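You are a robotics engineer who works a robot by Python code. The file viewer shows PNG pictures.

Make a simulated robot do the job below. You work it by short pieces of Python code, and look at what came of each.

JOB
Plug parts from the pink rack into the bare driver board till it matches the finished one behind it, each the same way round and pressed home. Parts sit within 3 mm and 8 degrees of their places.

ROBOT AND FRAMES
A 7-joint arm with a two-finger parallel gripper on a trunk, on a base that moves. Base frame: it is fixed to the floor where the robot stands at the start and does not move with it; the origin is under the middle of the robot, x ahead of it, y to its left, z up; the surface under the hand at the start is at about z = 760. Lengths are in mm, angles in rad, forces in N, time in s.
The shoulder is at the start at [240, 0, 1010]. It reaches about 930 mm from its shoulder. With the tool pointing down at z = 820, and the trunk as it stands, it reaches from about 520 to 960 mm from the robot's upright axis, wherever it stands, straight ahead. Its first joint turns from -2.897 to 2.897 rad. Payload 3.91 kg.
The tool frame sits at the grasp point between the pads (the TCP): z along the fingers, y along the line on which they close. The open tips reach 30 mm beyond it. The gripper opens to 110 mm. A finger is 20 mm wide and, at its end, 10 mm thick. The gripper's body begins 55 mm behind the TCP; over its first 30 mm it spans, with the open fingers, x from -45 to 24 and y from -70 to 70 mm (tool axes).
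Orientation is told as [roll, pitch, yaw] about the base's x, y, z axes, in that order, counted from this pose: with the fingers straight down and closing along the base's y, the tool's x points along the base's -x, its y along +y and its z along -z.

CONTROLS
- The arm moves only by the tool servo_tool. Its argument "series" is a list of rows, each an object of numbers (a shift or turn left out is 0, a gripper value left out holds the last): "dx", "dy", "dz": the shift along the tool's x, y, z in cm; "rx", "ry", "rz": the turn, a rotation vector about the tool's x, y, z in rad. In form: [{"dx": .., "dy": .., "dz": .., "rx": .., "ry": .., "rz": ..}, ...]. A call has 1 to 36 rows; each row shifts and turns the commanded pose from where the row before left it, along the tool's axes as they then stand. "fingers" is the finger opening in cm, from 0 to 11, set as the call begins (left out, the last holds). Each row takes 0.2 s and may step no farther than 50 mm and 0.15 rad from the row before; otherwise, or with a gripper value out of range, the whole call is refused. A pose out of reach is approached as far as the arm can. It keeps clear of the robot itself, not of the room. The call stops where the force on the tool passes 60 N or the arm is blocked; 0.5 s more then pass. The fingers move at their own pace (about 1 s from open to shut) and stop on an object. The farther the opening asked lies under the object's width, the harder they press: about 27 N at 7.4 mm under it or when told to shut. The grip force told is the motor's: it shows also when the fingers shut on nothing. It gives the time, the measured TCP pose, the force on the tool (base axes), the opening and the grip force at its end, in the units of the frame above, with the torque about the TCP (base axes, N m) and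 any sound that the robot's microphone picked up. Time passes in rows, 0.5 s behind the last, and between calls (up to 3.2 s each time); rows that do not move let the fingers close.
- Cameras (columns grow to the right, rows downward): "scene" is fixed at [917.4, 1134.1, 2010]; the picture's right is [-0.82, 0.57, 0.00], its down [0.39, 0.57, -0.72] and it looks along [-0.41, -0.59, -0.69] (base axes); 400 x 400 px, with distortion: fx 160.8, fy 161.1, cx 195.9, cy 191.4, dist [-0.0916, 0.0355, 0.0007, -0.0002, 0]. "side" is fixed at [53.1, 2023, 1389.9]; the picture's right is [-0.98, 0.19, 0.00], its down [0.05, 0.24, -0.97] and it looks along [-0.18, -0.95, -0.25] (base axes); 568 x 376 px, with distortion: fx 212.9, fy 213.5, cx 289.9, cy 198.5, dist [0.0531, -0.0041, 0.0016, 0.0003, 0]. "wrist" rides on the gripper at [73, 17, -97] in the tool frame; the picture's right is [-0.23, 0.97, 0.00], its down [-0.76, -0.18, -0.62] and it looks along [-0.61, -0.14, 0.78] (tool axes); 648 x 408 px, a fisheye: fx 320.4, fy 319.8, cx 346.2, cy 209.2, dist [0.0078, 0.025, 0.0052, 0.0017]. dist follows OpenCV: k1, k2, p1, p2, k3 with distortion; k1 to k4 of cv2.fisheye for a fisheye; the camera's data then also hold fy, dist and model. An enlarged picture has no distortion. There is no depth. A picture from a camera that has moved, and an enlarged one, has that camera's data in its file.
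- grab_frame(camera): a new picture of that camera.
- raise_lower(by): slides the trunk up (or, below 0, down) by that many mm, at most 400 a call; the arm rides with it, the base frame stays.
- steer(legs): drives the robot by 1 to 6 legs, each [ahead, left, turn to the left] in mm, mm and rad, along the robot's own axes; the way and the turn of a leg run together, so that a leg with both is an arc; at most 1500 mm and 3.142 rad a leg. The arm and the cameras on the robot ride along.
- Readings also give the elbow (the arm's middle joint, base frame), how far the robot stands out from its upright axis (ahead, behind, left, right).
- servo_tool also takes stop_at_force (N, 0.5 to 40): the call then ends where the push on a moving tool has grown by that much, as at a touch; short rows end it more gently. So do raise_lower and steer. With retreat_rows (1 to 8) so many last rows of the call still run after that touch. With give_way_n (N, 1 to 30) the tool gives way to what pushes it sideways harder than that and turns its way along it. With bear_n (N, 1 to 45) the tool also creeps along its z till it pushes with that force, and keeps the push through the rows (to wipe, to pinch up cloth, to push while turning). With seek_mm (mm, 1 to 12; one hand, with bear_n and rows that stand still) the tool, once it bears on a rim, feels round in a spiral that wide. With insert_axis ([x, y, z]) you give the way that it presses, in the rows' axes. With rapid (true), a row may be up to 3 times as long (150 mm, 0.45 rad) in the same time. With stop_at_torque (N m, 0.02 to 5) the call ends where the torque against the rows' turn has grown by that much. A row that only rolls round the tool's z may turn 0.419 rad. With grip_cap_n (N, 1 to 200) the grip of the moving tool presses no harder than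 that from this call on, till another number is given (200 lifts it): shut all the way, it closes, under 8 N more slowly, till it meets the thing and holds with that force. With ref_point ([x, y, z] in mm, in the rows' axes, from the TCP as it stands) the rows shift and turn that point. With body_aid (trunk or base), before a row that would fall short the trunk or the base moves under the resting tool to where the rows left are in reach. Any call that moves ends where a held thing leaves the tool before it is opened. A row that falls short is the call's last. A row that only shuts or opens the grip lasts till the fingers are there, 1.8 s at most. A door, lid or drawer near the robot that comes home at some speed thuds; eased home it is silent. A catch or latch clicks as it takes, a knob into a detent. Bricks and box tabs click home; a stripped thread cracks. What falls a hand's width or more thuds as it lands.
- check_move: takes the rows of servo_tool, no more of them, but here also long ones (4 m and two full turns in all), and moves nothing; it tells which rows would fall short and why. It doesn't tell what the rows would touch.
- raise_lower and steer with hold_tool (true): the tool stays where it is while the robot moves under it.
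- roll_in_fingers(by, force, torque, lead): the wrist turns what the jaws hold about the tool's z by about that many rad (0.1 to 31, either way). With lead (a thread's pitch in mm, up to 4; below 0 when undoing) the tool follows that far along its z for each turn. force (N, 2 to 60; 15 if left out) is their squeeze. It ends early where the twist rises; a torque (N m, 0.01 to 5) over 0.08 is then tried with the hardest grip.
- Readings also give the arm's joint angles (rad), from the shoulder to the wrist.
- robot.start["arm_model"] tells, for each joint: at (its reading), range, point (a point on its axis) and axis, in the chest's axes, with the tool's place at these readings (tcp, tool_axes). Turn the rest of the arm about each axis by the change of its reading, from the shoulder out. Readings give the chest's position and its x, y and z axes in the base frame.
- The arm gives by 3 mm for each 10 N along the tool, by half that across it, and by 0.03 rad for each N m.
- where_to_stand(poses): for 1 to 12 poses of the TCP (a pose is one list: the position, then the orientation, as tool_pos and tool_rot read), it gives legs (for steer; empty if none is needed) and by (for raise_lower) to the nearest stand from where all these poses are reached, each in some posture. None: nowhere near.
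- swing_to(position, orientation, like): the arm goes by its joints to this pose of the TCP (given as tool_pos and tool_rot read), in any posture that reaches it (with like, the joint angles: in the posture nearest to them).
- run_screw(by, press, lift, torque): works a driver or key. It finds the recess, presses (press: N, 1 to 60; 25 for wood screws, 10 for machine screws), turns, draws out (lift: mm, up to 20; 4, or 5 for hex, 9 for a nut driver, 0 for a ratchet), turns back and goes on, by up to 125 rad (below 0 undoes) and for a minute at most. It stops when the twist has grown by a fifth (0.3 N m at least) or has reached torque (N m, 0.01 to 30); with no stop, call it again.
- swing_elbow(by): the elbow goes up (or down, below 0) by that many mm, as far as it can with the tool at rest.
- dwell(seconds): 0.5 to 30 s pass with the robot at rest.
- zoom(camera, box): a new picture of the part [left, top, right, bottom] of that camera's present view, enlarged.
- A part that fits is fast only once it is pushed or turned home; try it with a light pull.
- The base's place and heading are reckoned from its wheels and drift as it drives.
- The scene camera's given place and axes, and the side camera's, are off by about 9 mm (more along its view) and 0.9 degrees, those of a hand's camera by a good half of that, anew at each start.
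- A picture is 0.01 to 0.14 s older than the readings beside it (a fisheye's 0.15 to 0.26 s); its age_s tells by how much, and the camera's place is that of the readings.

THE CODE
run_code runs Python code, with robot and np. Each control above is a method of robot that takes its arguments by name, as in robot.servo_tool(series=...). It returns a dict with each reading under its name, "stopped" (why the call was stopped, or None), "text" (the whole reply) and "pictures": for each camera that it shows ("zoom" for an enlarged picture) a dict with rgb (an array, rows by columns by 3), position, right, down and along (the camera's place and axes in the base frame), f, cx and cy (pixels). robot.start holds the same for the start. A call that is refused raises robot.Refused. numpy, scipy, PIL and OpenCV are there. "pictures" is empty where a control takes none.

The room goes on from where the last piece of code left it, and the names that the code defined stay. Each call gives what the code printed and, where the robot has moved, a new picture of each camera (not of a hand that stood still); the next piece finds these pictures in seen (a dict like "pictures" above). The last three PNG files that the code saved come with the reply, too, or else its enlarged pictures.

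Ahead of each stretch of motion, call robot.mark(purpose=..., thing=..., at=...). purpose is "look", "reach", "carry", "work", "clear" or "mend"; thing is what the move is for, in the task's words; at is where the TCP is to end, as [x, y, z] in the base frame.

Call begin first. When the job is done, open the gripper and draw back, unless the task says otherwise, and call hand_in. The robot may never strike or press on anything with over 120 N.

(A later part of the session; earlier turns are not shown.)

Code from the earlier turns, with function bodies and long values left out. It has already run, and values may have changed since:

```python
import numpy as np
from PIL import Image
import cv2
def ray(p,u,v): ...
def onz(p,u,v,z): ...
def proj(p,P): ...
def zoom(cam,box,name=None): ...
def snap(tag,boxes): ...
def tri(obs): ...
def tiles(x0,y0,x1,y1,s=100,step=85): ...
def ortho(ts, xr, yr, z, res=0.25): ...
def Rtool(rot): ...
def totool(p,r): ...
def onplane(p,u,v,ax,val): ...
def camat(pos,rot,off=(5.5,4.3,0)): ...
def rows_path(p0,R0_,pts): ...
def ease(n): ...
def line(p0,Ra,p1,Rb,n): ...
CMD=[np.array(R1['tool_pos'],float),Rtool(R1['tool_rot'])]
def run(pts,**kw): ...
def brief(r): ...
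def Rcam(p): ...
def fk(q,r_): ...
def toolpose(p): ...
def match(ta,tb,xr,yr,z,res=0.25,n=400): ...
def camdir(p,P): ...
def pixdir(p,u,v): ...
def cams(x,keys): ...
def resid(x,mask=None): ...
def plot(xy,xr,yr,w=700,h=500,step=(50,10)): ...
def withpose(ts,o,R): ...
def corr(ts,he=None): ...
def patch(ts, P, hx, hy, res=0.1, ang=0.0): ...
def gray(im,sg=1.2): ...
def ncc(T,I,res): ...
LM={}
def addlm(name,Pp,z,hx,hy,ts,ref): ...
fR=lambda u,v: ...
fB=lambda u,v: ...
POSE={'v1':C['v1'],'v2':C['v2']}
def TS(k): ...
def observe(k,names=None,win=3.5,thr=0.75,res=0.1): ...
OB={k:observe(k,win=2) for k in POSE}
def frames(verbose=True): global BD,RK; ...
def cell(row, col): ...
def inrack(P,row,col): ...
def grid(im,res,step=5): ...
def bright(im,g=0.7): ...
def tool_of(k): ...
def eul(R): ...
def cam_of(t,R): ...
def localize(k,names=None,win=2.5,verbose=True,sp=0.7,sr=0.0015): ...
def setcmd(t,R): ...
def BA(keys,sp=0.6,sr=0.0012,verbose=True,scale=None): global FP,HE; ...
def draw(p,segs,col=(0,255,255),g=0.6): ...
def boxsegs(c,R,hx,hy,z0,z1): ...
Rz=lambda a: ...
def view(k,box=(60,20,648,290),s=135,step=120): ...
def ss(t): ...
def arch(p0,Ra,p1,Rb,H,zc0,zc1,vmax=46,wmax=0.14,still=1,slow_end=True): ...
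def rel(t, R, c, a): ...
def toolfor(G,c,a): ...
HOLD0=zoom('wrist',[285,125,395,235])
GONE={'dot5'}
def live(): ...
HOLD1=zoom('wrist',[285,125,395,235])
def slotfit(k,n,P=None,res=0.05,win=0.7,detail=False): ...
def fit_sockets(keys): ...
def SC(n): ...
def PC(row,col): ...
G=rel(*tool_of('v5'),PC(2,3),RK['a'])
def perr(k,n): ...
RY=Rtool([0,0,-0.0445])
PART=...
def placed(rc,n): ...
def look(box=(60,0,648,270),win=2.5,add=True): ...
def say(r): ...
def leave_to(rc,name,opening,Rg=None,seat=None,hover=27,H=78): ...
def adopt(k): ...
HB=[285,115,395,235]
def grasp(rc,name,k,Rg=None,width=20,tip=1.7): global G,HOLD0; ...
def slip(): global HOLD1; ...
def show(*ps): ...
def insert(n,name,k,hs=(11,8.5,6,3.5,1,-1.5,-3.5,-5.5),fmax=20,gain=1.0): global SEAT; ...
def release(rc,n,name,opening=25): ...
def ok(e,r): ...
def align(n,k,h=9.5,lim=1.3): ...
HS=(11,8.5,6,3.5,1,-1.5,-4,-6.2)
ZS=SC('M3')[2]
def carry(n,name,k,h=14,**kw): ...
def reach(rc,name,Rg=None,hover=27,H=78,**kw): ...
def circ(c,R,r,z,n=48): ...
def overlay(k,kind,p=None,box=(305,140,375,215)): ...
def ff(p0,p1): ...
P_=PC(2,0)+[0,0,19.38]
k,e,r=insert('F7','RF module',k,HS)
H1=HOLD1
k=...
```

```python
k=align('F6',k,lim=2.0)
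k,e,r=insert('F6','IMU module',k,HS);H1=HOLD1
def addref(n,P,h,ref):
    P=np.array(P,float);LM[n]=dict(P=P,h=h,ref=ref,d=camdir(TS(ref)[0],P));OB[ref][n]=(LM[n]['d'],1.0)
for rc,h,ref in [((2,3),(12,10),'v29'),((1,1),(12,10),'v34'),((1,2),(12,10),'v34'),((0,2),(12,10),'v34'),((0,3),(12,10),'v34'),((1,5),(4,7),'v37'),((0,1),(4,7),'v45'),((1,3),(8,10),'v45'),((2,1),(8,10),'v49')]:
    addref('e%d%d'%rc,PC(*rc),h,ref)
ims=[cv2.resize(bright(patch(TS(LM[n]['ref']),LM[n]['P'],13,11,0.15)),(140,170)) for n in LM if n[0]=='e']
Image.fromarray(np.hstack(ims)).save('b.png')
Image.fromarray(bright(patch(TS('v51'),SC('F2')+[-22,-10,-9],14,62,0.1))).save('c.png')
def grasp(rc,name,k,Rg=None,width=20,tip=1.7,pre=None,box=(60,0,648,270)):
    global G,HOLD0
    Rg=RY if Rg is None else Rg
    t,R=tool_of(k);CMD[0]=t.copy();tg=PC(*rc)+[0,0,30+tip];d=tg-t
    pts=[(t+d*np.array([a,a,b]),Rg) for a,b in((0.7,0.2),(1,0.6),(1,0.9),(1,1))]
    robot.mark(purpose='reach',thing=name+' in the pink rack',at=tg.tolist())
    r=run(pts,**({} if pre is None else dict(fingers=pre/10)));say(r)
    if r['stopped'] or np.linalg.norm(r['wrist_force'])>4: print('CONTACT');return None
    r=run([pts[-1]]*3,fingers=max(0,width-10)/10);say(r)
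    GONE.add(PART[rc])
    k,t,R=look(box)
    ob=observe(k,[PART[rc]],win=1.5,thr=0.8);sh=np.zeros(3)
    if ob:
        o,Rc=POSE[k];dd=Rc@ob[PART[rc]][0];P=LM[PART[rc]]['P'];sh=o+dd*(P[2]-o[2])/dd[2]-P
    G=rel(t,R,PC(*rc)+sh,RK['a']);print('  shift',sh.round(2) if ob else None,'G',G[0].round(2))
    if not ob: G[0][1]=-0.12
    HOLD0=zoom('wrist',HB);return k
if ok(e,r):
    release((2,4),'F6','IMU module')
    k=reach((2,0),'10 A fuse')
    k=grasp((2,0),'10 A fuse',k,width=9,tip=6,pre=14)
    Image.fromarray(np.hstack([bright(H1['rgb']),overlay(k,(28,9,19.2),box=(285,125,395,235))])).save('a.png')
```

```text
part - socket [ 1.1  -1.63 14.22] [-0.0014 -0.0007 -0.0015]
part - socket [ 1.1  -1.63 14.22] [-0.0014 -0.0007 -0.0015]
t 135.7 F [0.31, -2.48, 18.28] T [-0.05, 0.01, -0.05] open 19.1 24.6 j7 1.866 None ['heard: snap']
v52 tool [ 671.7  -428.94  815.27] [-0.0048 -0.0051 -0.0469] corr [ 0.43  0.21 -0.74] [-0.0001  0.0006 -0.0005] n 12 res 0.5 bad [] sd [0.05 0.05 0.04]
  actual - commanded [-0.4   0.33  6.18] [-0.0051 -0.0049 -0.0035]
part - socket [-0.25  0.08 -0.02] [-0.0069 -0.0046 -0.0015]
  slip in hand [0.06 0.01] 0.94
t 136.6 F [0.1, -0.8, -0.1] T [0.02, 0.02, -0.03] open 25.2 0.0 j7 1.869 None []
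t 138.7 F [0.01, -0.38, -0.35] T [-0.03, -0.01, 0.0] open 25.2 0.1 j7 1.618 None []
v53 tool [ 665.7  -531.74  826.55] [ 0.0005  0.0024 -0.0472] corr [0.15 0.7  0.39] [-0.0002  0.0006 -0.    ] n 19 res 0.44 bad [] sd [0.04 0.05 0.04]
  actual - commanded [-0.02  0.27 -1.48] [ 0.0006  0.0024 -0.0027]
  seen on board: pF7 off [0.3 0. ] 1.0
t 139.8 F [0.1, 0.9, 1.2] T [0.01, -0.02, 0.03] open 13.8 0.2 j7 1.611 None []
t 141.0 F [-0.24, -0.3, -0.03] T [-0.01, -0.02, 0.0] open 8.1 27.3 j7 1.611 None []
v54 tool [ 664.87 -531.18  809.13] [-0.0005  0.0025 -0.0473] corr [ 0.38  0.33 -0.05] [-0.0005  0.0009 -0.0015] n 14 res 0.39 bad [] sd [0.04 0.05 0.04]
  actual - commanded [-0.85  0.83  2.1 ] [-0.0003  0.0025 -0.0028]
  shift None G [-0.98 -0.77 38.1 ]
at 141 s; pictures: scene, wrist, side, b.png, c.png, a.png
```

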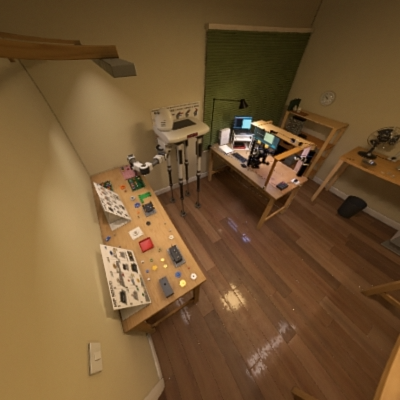

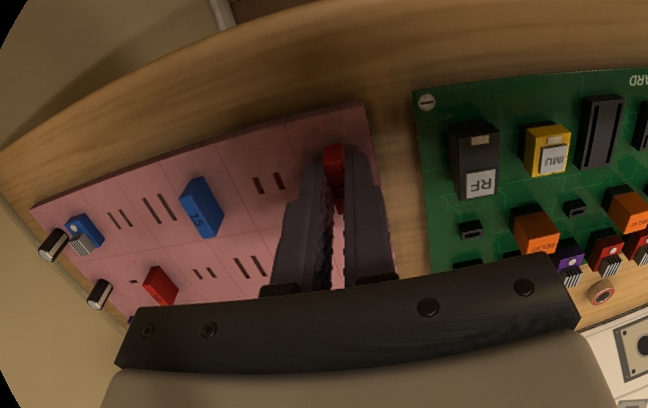

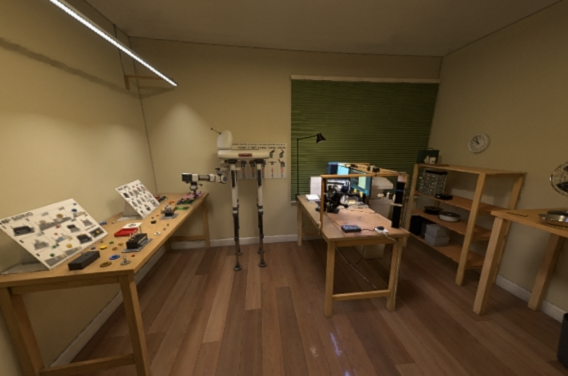

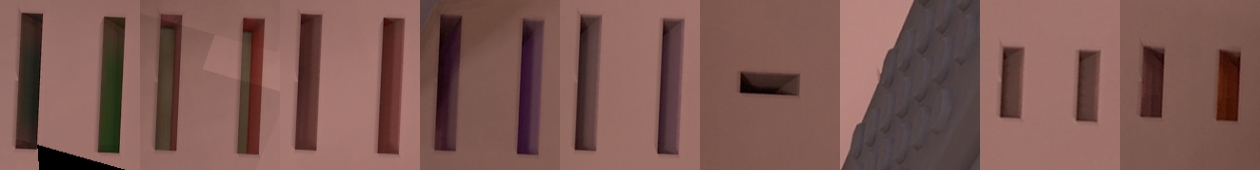

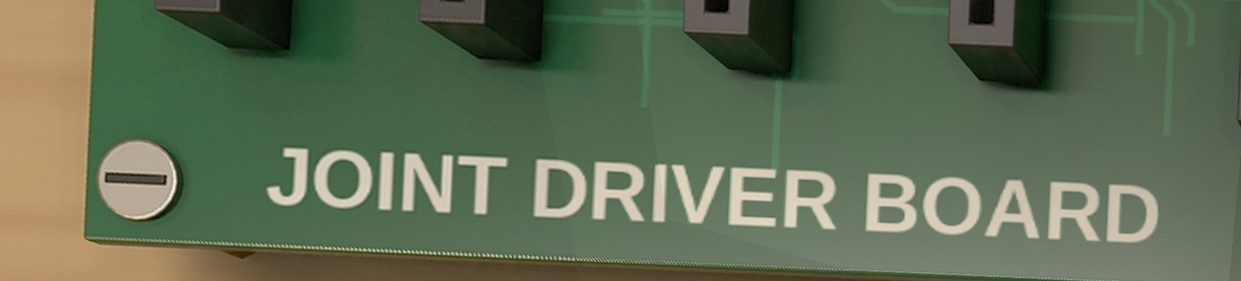

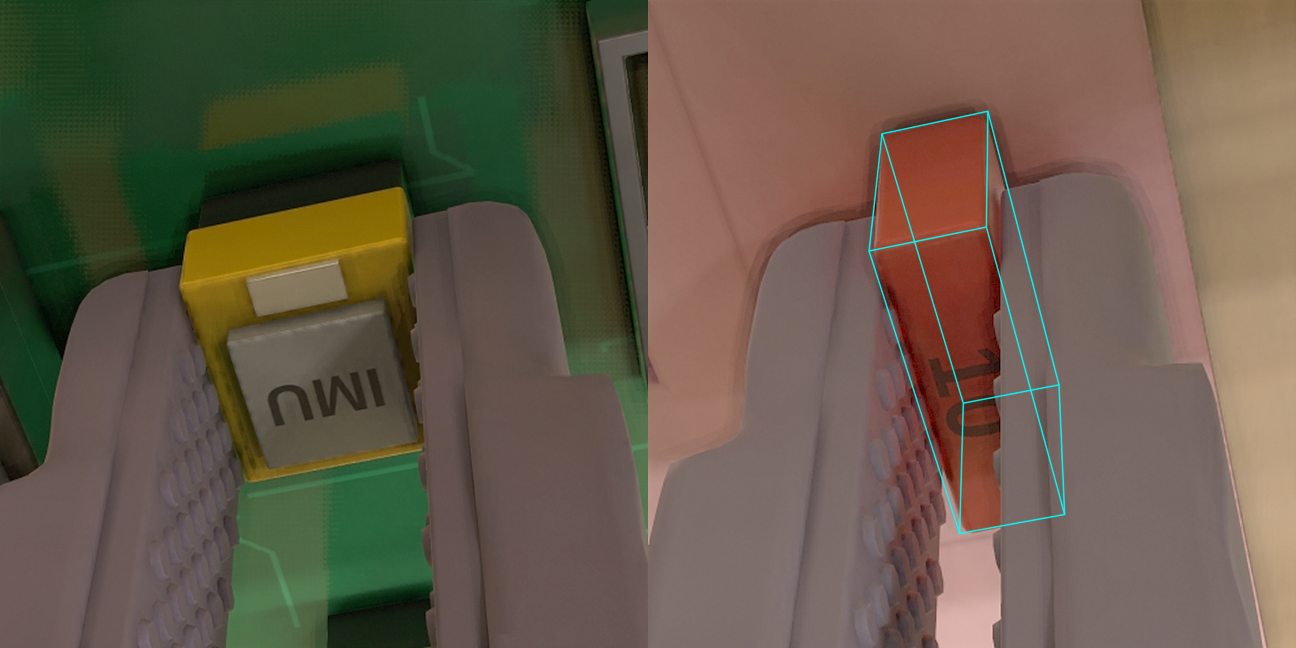

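```python
for n in('e23','e01'): GONE.add(n)
addref('e01b',PC(0,1),(4,7),'v38');addref('e23b',PC(2,3),(12,10),'v49')
c0=SC('F2')+[-22,-10,-9]
for n,(u,v),h,z in [('x0',(385,180),(4.5,12),0),('x1',(685,192),(4.5,12),0),('x2',(1010,205),(4.5,12),0),('s3',(136,179),(4.2,4.2),0)]:
    addref(n,c0+[(140-v)*.1,(620-u)*.1,0],h,'v51')
def retri(n,keys):
    for it in range(2):
        A=np.zeros((3,3));b=np.zeros(3);used=[]
        for kk in keys:
            ob=observe(kk,[n],win=3,thr=0.85)
            if ob:
                o,Rc=POSE[kk];d=Rc@ob[n][0];M=np.eye(3)-np.outer(d,d);A+=M;b+=M@o;used.append(kk);OB[kk][n]=ob[n]
        if len(used)>=2: LM[n]['P']=np.linalg.solve(A,b)
    print(n,LM[n]['P'].round(2),(LM[n]['P'][2]-ZS).round(2),used)
for n in('x0','x1','x2','s3'): retri(n,['v51','v47','v30','v31','v35','v39'])
k=carry('F4','10 A fuse',k,h=14)
Image.fromarray(overlay(k,(28,9,19.2),box=(285,105,405,225))).save('a.png')
```

```text
x0 [ 650.89 -290.39  773.04] -8.38 ['v51', 'v47', 'v30', 'v31']
x1 [ 649.69 -320.29  773.06] -8.35 ['v51', 'v47', 'v30', 'v31']
x2 [ 648.35 -352.71  773.12] -8.29 ['v51', 'v47', 'v30', 'v31', 'v35']
s3 [ 650.72 -266.38  773.88] -7.54 ['v51', 'v47']
t 143.7 F [0.53, 0.17, -0.29] T [0.03, 0.0, 0.02] open 8.0 27.1 j7 2.098 None []
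v55 tool [ 674.38 -352.36  832.57] [-0.0001  0.0021 -0.0469] corr [-0.11 -0.25 -0.2 ] [0.0011 0.0001 0.0013] n 19 res 0.46 bad [] sd [0.05 0.04 0.07]
  actual - commanded [ 0.45  0.86 -1.66] [-0.      0.0021 -0.0035]
  slip in hand [-0.07 -0.  ] 0.93
part - socket [ 0.42  0.9  13.04] [ 0.0003 -0.0003 -0.0007]
at 144 s; pictures: scene, wrist, side, a.png
```

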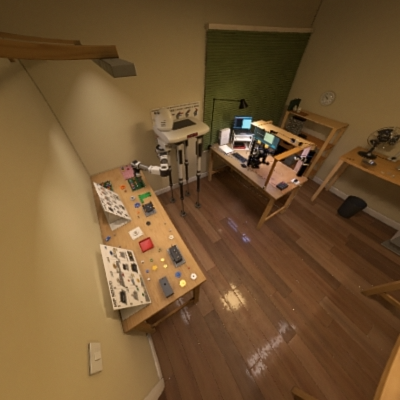

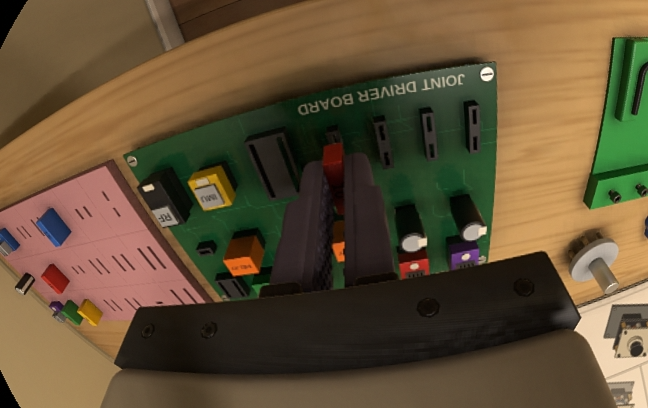

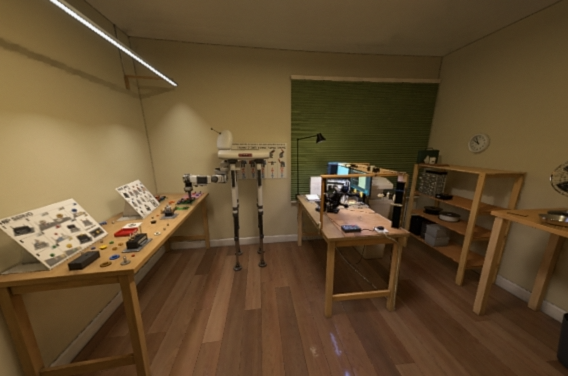

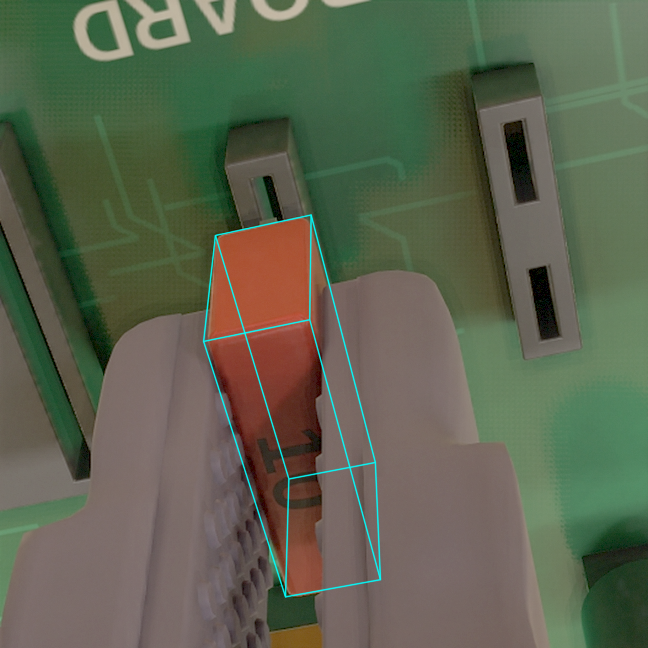

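```python
G[0][1]=-0.03
k,e,r=insert('F4','10 A fuse',k,HS);H1=HOLD1
if ok(e,r):
    release((2,0),'F4','10 A fuse',opening=14)
    k=reach((0,4),'20 A fuse')
    k=grasp((0,4),'20 A fuse',k,width=9,tip=6.5)
    G[0][1]=-0.03
    Image.fromarray(np.hstack([bright(H1['rgb']),overlay(k,(28,9,19.2),box=(285,125,395,235))])).save('a.png')
else: show(H1)
```

```text
part - socket [ 0.42  0.99 13.04] [ 0.0003 -0.0003 -0.0007]
t 145.9 F [-2.57, 2.1, 16.32] T [0.1, 0.09, 0.01] open 8.0 26.5 j7 2.089 None ['heard: snap']
v56 tool [ 674.02 -353.36  819.34] [ 0.0032  0.0027 -0.0464] corr [-0.82  0.39  0.35] [-0.0003  0.0007  0.0005] n 15 res 0.51 bad [] sd [0.06 0.04 0.07]
  actual - commanded [ 0.11 -0.03  6.  ] [ 0.0033  0.0026 -0.003 ]
part - socket [ 0.08  0.12 -0.2 ] [ 0.0036  0.0003 -0.0002]
  slip in hand [-0.06 -0.01] 0.96
t 146.8 F [-0.7, -0.1, -0.5] T [0.02, 0.0, 0.0] open 14.1 0.2 j7 2.087 None []
t 150.3 F [-0.19, 0.01, -0.04] T [-0.03, -0.02, -0.02] open 14.1 0.0 j7 1.749 None []
v57 tool [ 778.38 -690.27  828.75] [ 0.0038  0.0018 -0.0473] corr [ 0.47  0.84 -0.26] [-0.0004  0.0003 -0.0014] n 18 res 0.59 bad [] sd [0.06 0.05 0.07]
  actual - commanded [-0.47 -0.95  0.72] [ 0.0039  0.0017 -0.0028]
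t 151.6 F [0.6, -0.3, 0.1] T [-0.02, 0.02, -0.03] open 14.1 0.1 j7 1.749 None []
t 152.7 F [0.19, -0.01, -0.12] T [0.01, 0.02, 0.02] open 7.6 27.4 j7 1.749 None []
v58 tool [ 779.67 -689.18  807.57] [ 0.0041  0.0024 -0.0474] corr [ 0.03 -0.29 -0.69] [-0.0006  0.0002 -0.0011] n 17 res 0.58 bad ['e12'] sd [0.04 0.04 0.06]
  actual - commanded [0.82 0.14 0.04] [ 0.0042  0.0022 -0.0029]
  shift None G [ 0.72 -0.33 36.54]
at 153 s; pictures: scene, wrist, side, a.png
```

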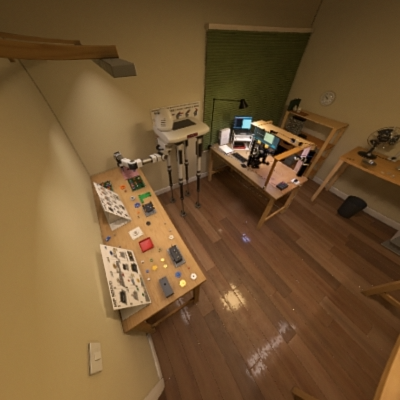

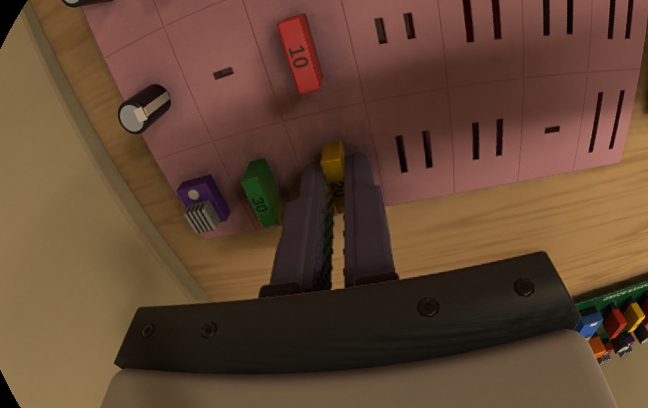

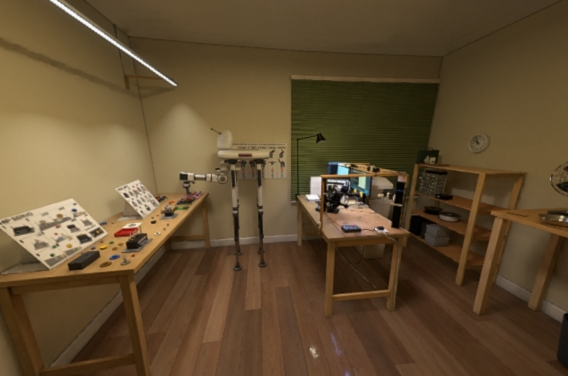

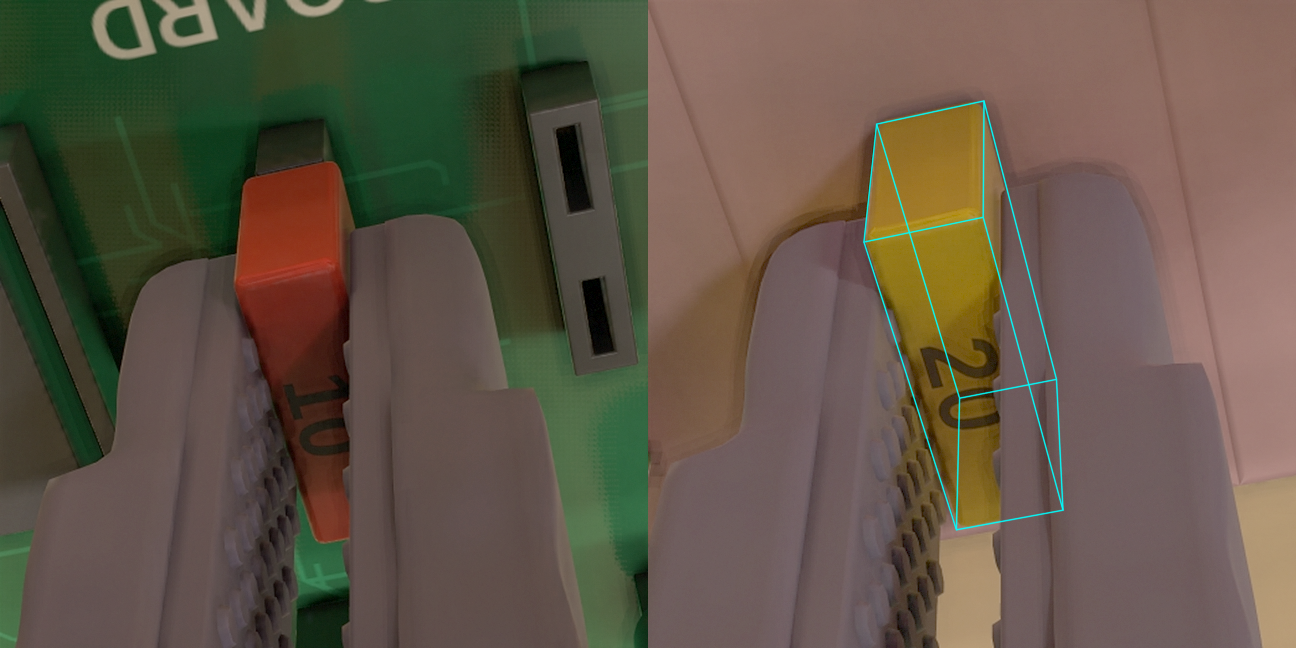

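```python
k=carry('F3','20 A fuse',k,h=15)
k=align('F3',k,lim=2.0)
k,e,r=insert('F3','20 A fuse',k,HS);H1=HOLD1
if ok(e,r):
    release((0,4),'F3','20 A fuse',opening=14)
    k=reach((1,4),'10 A fuse')
    k=grasp((1,4),'10 A fuse',k,width=9,tip=6.5)
    G[0][1]=-0.05
    Image.fromarray(np.hstack([bright(H1['rgb']),overlay(k,(28,9,19.2),box=(285,125,395,235))])).save('a.png')
else: show(H1)
```

```text
t 156.4 F [0.02, 0.23, -0.2] T [-0.01, 0.02, 0.01] open 7.6 27.2 j7 2.168 None []
v59 tool [ 675.05 -328.99  833.95] [ 0.0012 -0.0004 -0.0462] corr [-0.97 -0.44 -0.34] [-0.0002 -0.0003  0.0017] n 18 res 0.59 bad [] sd [0.05 0.04 0.08]
  actual - commanded [-1.71 -0.41  0.29] [ 0.0012 -0.0005 -0.0029]
  slip in hand [0.03 0.1 ] 0.9
part - socket [-1.57 -0.61 15.99] [-0.0029 -0.0028  0.    ]
part - socket [-1.57 -0.61 15.99] [-0.0029 -0.0028  0.    ]
part - socket [-1.57 -0.61 15.99] [-0.0029 -0.0028  0.    ]
t 158.6 F [-4.16, -0.75, 16.21] T [0.0, 0.16, 0.01] open 7.6 27.4 j7 2.171 None ['heard: snap']
v60 tool [ 677.13 -328.41  817.83] [ 0.0006  0.0027 -0.0464] corr [-1.69 -0.35  0.5 ] [-0.0012  0.0008  0.0011] n 13 res 0.6 bad [] sd [0.06 0.04 0.08]
  actual - commanded [0.49 0.04 6.06] [ 0.0007  0.0027 -0.0031]
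part - socket [ 0.35  0.03 -0.13] [-0.0035  0.0003 -0.0002]
  slip in hand [0.03 0.1 ] 0.91
t 159.6 F [-0.2, 0.0, 0.6] T [-0.01, -0.03, 0.03] open 13.9 0.0 j7 2.173 None []
t 163.3 F [-0.07, 0.11, -0.26] T [0.03, 0.01, 0.0] open 13.9 0.1 j7 1.59 None []
v61 tool [ 720.42 -688.3   827.05] [ 0.0015  0.0021 -0.0477] corr [0.1  0.75 0.83] [-0.0001  0.0014  0.001 ] n 26 res 0.61 bad [] sd [0.04 0.04 0.05]
  actual - commanded [ 1.63 -1.75 -0.98] [ 0.0016  0.0021 -0.0032]
t 164.4 F [0.1, 0.5, 0.4] T [-0.02, -0.03, -0.01] open 13.9 0.0 j7 1.585 None []
t 165.6 F [-0.22, -1.05, 0.16] T [-0.1, 0.02, 0.0] open 8.2 26.8 j7 1.585 None []
v62 tool [ 719.2  -685.71  807.49] [-0.0012  0.0022 -0.0472] corr [-0.04  0.24 -0.71] [ 0.0005  0.0003 -0.0006] n 21 res 0.51 bad [] sd [0.04 0.04 0.05]
  actual - commanded [ 0.41  0.85 -0.04] [-0.0011  0.0022 -0.0027]
  shift None G [ 0.29 -0.82 36.46]
at 166 s; pictures: scene, wrist, side, a.png
```

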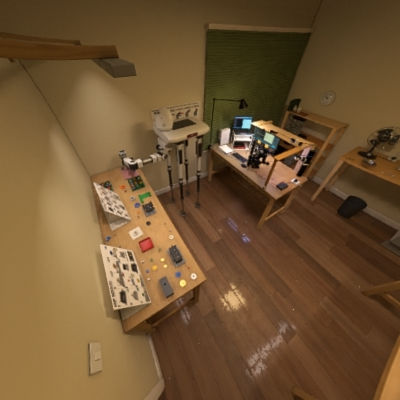

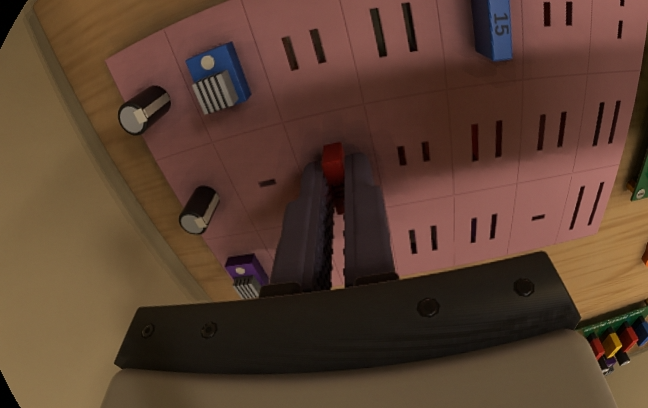

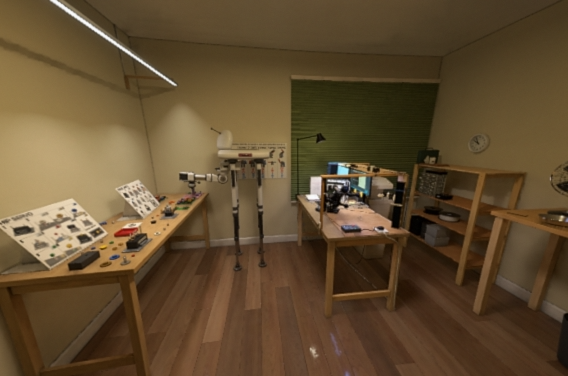

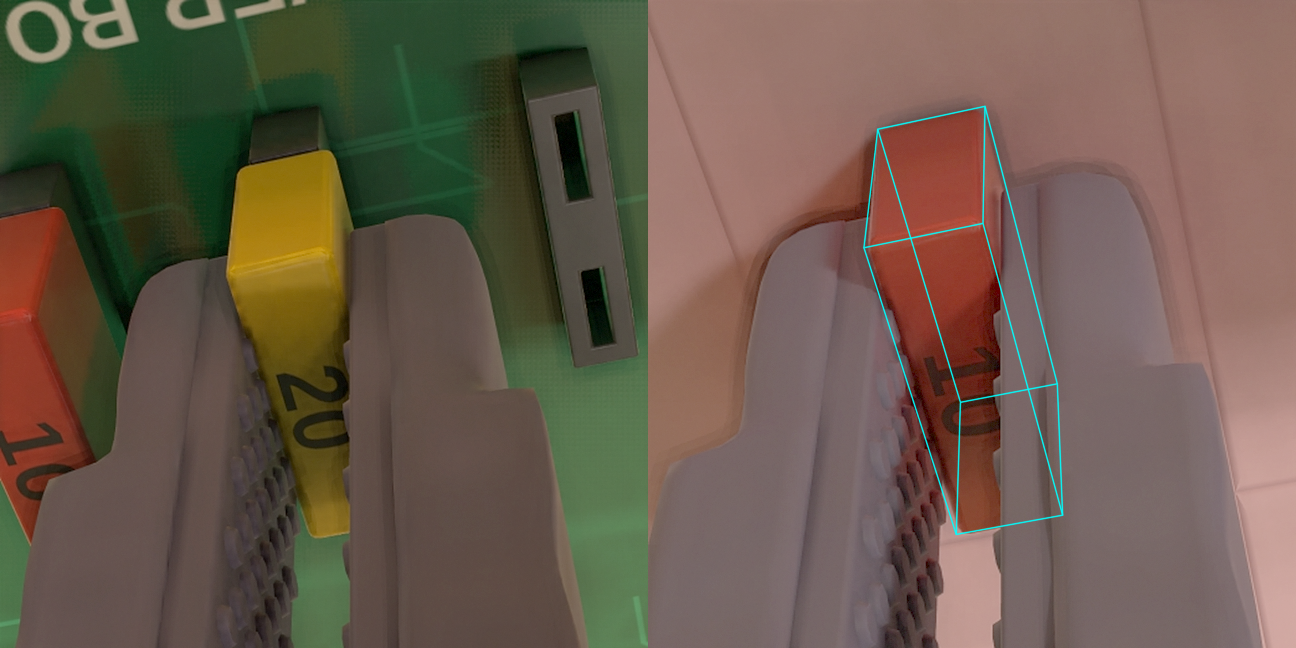

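```python
k=carry('F2','10 A fuse',k,h=15)
k=align('F2',k,lim=2.0)
k,e,r=insert('F2','10 A fuse',k,HS);H1=HOLD1
if ok(e,r):
    release((1,4),'F2','10 A fuse',opening=14)
    k=reach((2,2),'15 A fuse')
    k=grasp((2,2),'15 A fuse',k,width=9,tip=6.5)
    G[0][1]=-0.05
    Image.fromarray(np.hstack([bright(H1['rgb']),overlay(k,(28,9,19.2),box=(285,125,395,235))])).save('a.png')
else: show(H1)
```

```text
t 169.5 F [-0.16, 0.1, 0.34] T [0.0, 0.01, -0.01] open 8.1 26.8 j7 2.251 None []
v63 tool [ 677.76 -302.72  834.24] [ 0.001   0.0018 -0.0464] corr [0.23 0.43 0.28] [0.0005 0.0001 0.002 ] n 16 res 0.58 bad [] sd [0.06 0.04 0.11]
  actual - commanded [0.26 0.66 0.66] [ 0.0011  0.0018 -0.003 ]
  seen on board: pF4 off [ 0.11 -0.05] 0.98
  slip in hand [0.02 0.1 ] 0.81
part - socket [ 0.24  0.77 16.36] [ 0.0022 -0.0003 -0.0003]
part - socket [ 0.24  0.77 16.36] [ 0.0022 -0.0003 -0.0003]
part - socket [ 0.24  0.77 16.36] [ 0.0022 -0.0003 -0.0003]
t 171.7 F [0.48, -0.44, 16.93] T [-0.06, 0.02, 0.01] open 8.1 26.4 j7 2.248 None ['heard: snap']
v64 tool [ 676.94 -303.34  817.64] [ 0.0003 -0.0009 -0.046 ] corr [ 0.09  0.21 -0.04] [-0.0015 -0.0006  0.0011] n 9 res 0.48 bad [] sd [0.08 0.05 0.12]
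  actual - commanded [-0.55  0.14  5.96] [ 0.0002 -0.0009 -0.0027]
part - socket [-0.43  0.08 -0.24] [ 0.0014 -0.003   0.0001]
  slip in hand [0.03 0.08] 0.84
t 172.6 F [0.6, 0.3, -0.2] T [-0.01, 0.0, 0.01] open 14.1 0.0 j7 2.246 None []
t 175.9 F [-0.2, 0.06, -0.05] T [0.01, 0.0, 0.01] open 14.1 0.1 j7 1.487 None []
v65 tool [ 661.91 -608.06  827.55] [ 0.0015 -0.0008 -0.0471] corr [-0.28  0.67  0.45] [ 0.0005  0.0008 -0.    ] n 16 res 0.5 bad [] sd [0.04 0.06 0.05]
  actual - commanded [-0.31 -0.16 -0.48] [ 0.0014 -0.0009 -0.0026]
t 177.0 F [-0.7, 0.0, -0.1] T [0.0, 0.03, 0.01] open 14.1 0.0 j7 1.482 None []
t 178.6 F [-0.03, -0.05, 0.07] T [-0.01, 0.01, 0.01] open 8.1 26.9 j7 1.48 None []
v66 tool [ 661.88 -608.22  807.14] [ 0.0016 -0.0011 -0.047 ] corr [ 0.65 -0.93  0.84] [-0.0017 -0.0001 -0.0001] n 9 res 0.43 bad [] sd [0.05 0.07 0.06]
  actual - commanded [-0.35 -0.32 -0.39] [ 0.0016 -0.0011 -0.0025]
  shift None G [-0.3   0.27 36.11]
at 179 s; pictures: scene, wrist, side, a.png
```

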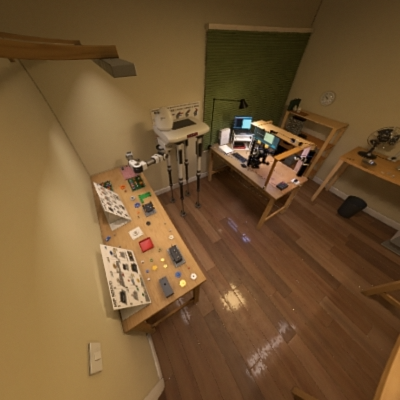

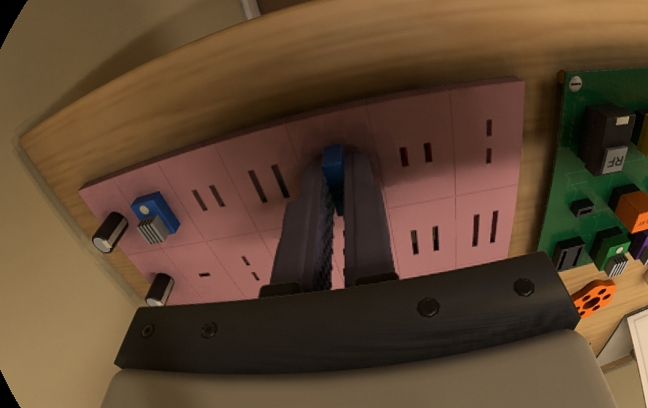

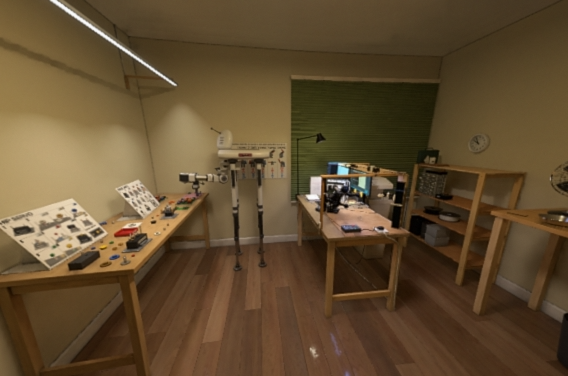

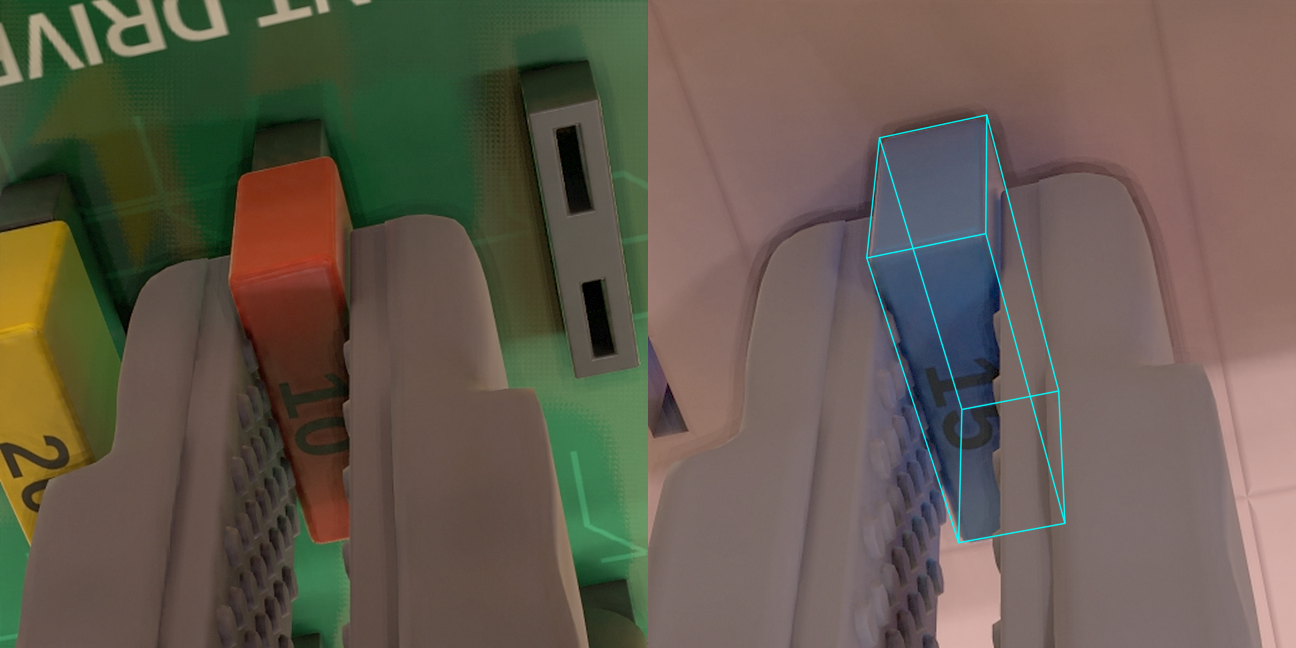

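```python
k=carry('F1','15 A fuse',k,h=15)
k=align('F1',k,lim=2.0)
k,e,r=insert('F1','15 A fuse',k,HS);H1=HOLD1
if ok(e,r):
    release((2,2),'F1','15 A fuse',opening=14)
show(H1)
RL=robot.dwell(seconds=0.5) if False else r
print(r['text'])
```

```text
t 182.1 F [-0.02, 0.22, -0.36] T [-0.01, 0.01, 0.03] open 8.1 26.9 j7 2.33 None []
v67 tool [ 677.41 -277.26  833.69] [ 0.0005 -0.0014 -0.0462] corr [-0.48  0.36 -1.17] [-0.0006 -0.0004  0.0024] n 11 res 0.5 bad ['sl0'] sd [0.08 0.07 0.15]
  actual - commanded [-0.52  1.19  0.45] [ 0.0005 -0.0014 -0.0029]
  slip in hand [-0.03  0.05] 0.85
part - socket [-0.56  1.12 16.15] [-0.0011 -0.0003 -0.0004]
part - socket [-0.56  1.12 16.15] [-0.0011 -0.0003 -0.0004]
part - socket [-0.56  1.12 16.15] [-0.0011 -0.0003 -0.0004]
t 184.3 F [-0.97, 0.04, 18.11] T [-0.01, 0.07, -0.01] open 8.1 27.1 j7 2.325 None ['heard: snap']
v68 tool [ 677.68 -278.62  817.17] [ 0.0012 -0.0058 -0.0456] corr [ 0.15 -0.73  0.25] [-0.0003  0.0004  0.0013] n 7 res 0.59 bad [] sd [0.1  0.08 0.18]
  actual - commanded [-0.24 -0.21  5.84] [ 0.001  -0.0059 -0.0023]
part - socket [-0.04 -0.19 -0.36] [-0.0004 -0.0048  0.0002]
  slip in hand [-0.02  0.02] 0.91
t 185.3 F [0.7, 0.5, -0.8] T [0.01, -0.02, -0.03] open 13.7 0.1 j7 2.321 None []
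clock: 184.3
tool_pos: [677.6, -279.4, 816.3]
tool_rot: [0.002, -0.003, -0.046]
wrist_force: [0.4, -0.2, 17.3]
mean force: [-0.97, 0.04, 18.11]
ft_torque: [-0.01, 0.07, -0.01]
opening: 8.1
grip_force: 27.1
joint angles: [-1.454, 1.585, 1.548, 2.32, 1.548, 1.578, 2.325]
elbow: [417.0, -30.3, 1019.1]
joints allow a turn about the tool's z of: [0.524, -5.236]
trunk travel left (down, up): [-525.0, 157.0]
robot x, y, heading: [98.6, -381.8, 0.008]
stands out: [628.0, 340.0, 420.0, 340.0]
chest position: [239.3, -383.1, 1012.2]
chest axes: [[1.0, 0.0031, 0.0012], [-0.0031, 1.0, 0.0002], [-0.0012, -0.0002, 1.0]]
heard: snap
at 185 s; pictures: scene, wrist, side, a.png
```

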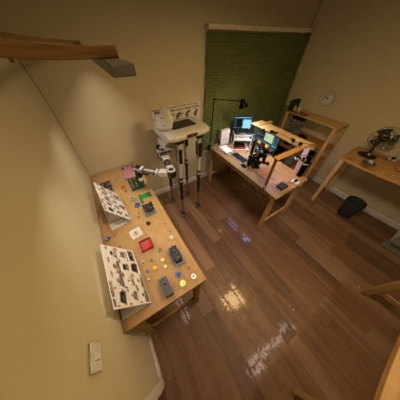

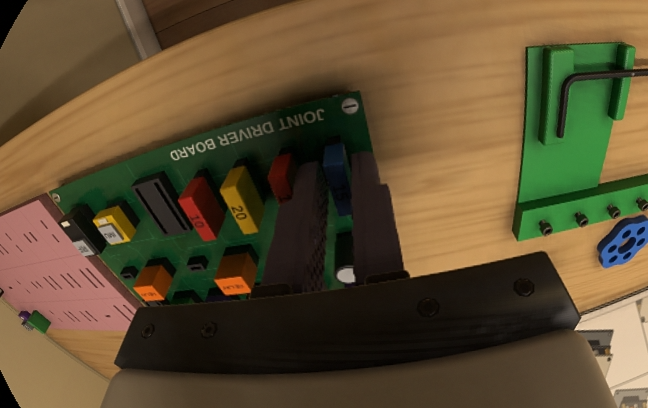

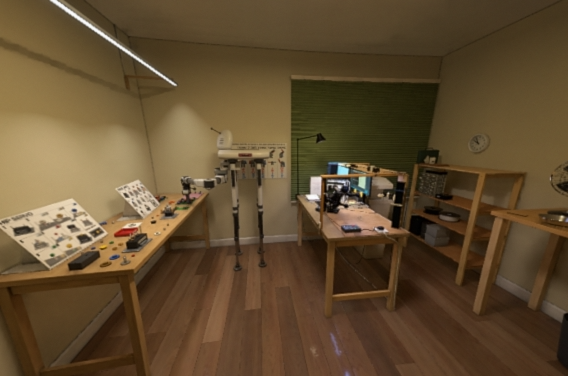

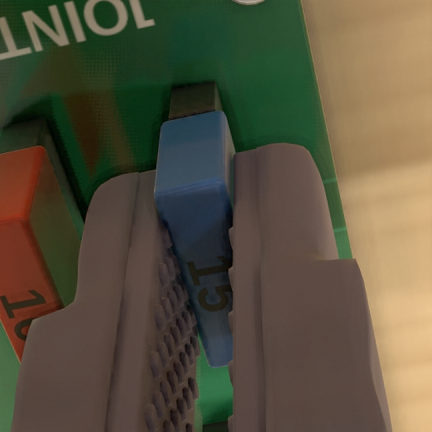

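```python
sA=zoom('scene',[88,158,158,228]);sB=zoom('scene',[92,205,162,275]);sC=zoom('scene',[100,255,210,340])
up=lambda p,f=2:cv2.resize(bright(p['rgb'],0.8),None,fx=f,fy=f,interpolation=cv2.INTER_CUBIC)
Image.fromarray(np.hstack([up(sA),up(sB)])).save('a.png')
dA=zoom('side',[100,165,215,241]);dB=zoom('side',[0,185,150,285])
Image.fromarray(np.vstack([up(dA),up(dB)])).save('b.png')
gz=zoom('scene',[124,150,160,186]);gs=zoom('side',[172,160,217,195])
Image.fromarray(np.hstack([up(gz)[:752],up(gs)])).save('c.png')
```

```text
Traceback (most recent call last):
  File "code59", line 8, in <module>
    Image.fromarray(np.hstack([up(gz)[:752],up(gs)])).save('c.png')
                    ~~~~~~~~~^^^^^^^^^^^^^^^^^^^^^^^
ValueError: all the input array dimensions except for the concatenation axis must match exactly, but along dimension 0, the array at index 0 has size 752 and the array at index 1 has size 754
at 185 s; pictures: a.png, b.png
```

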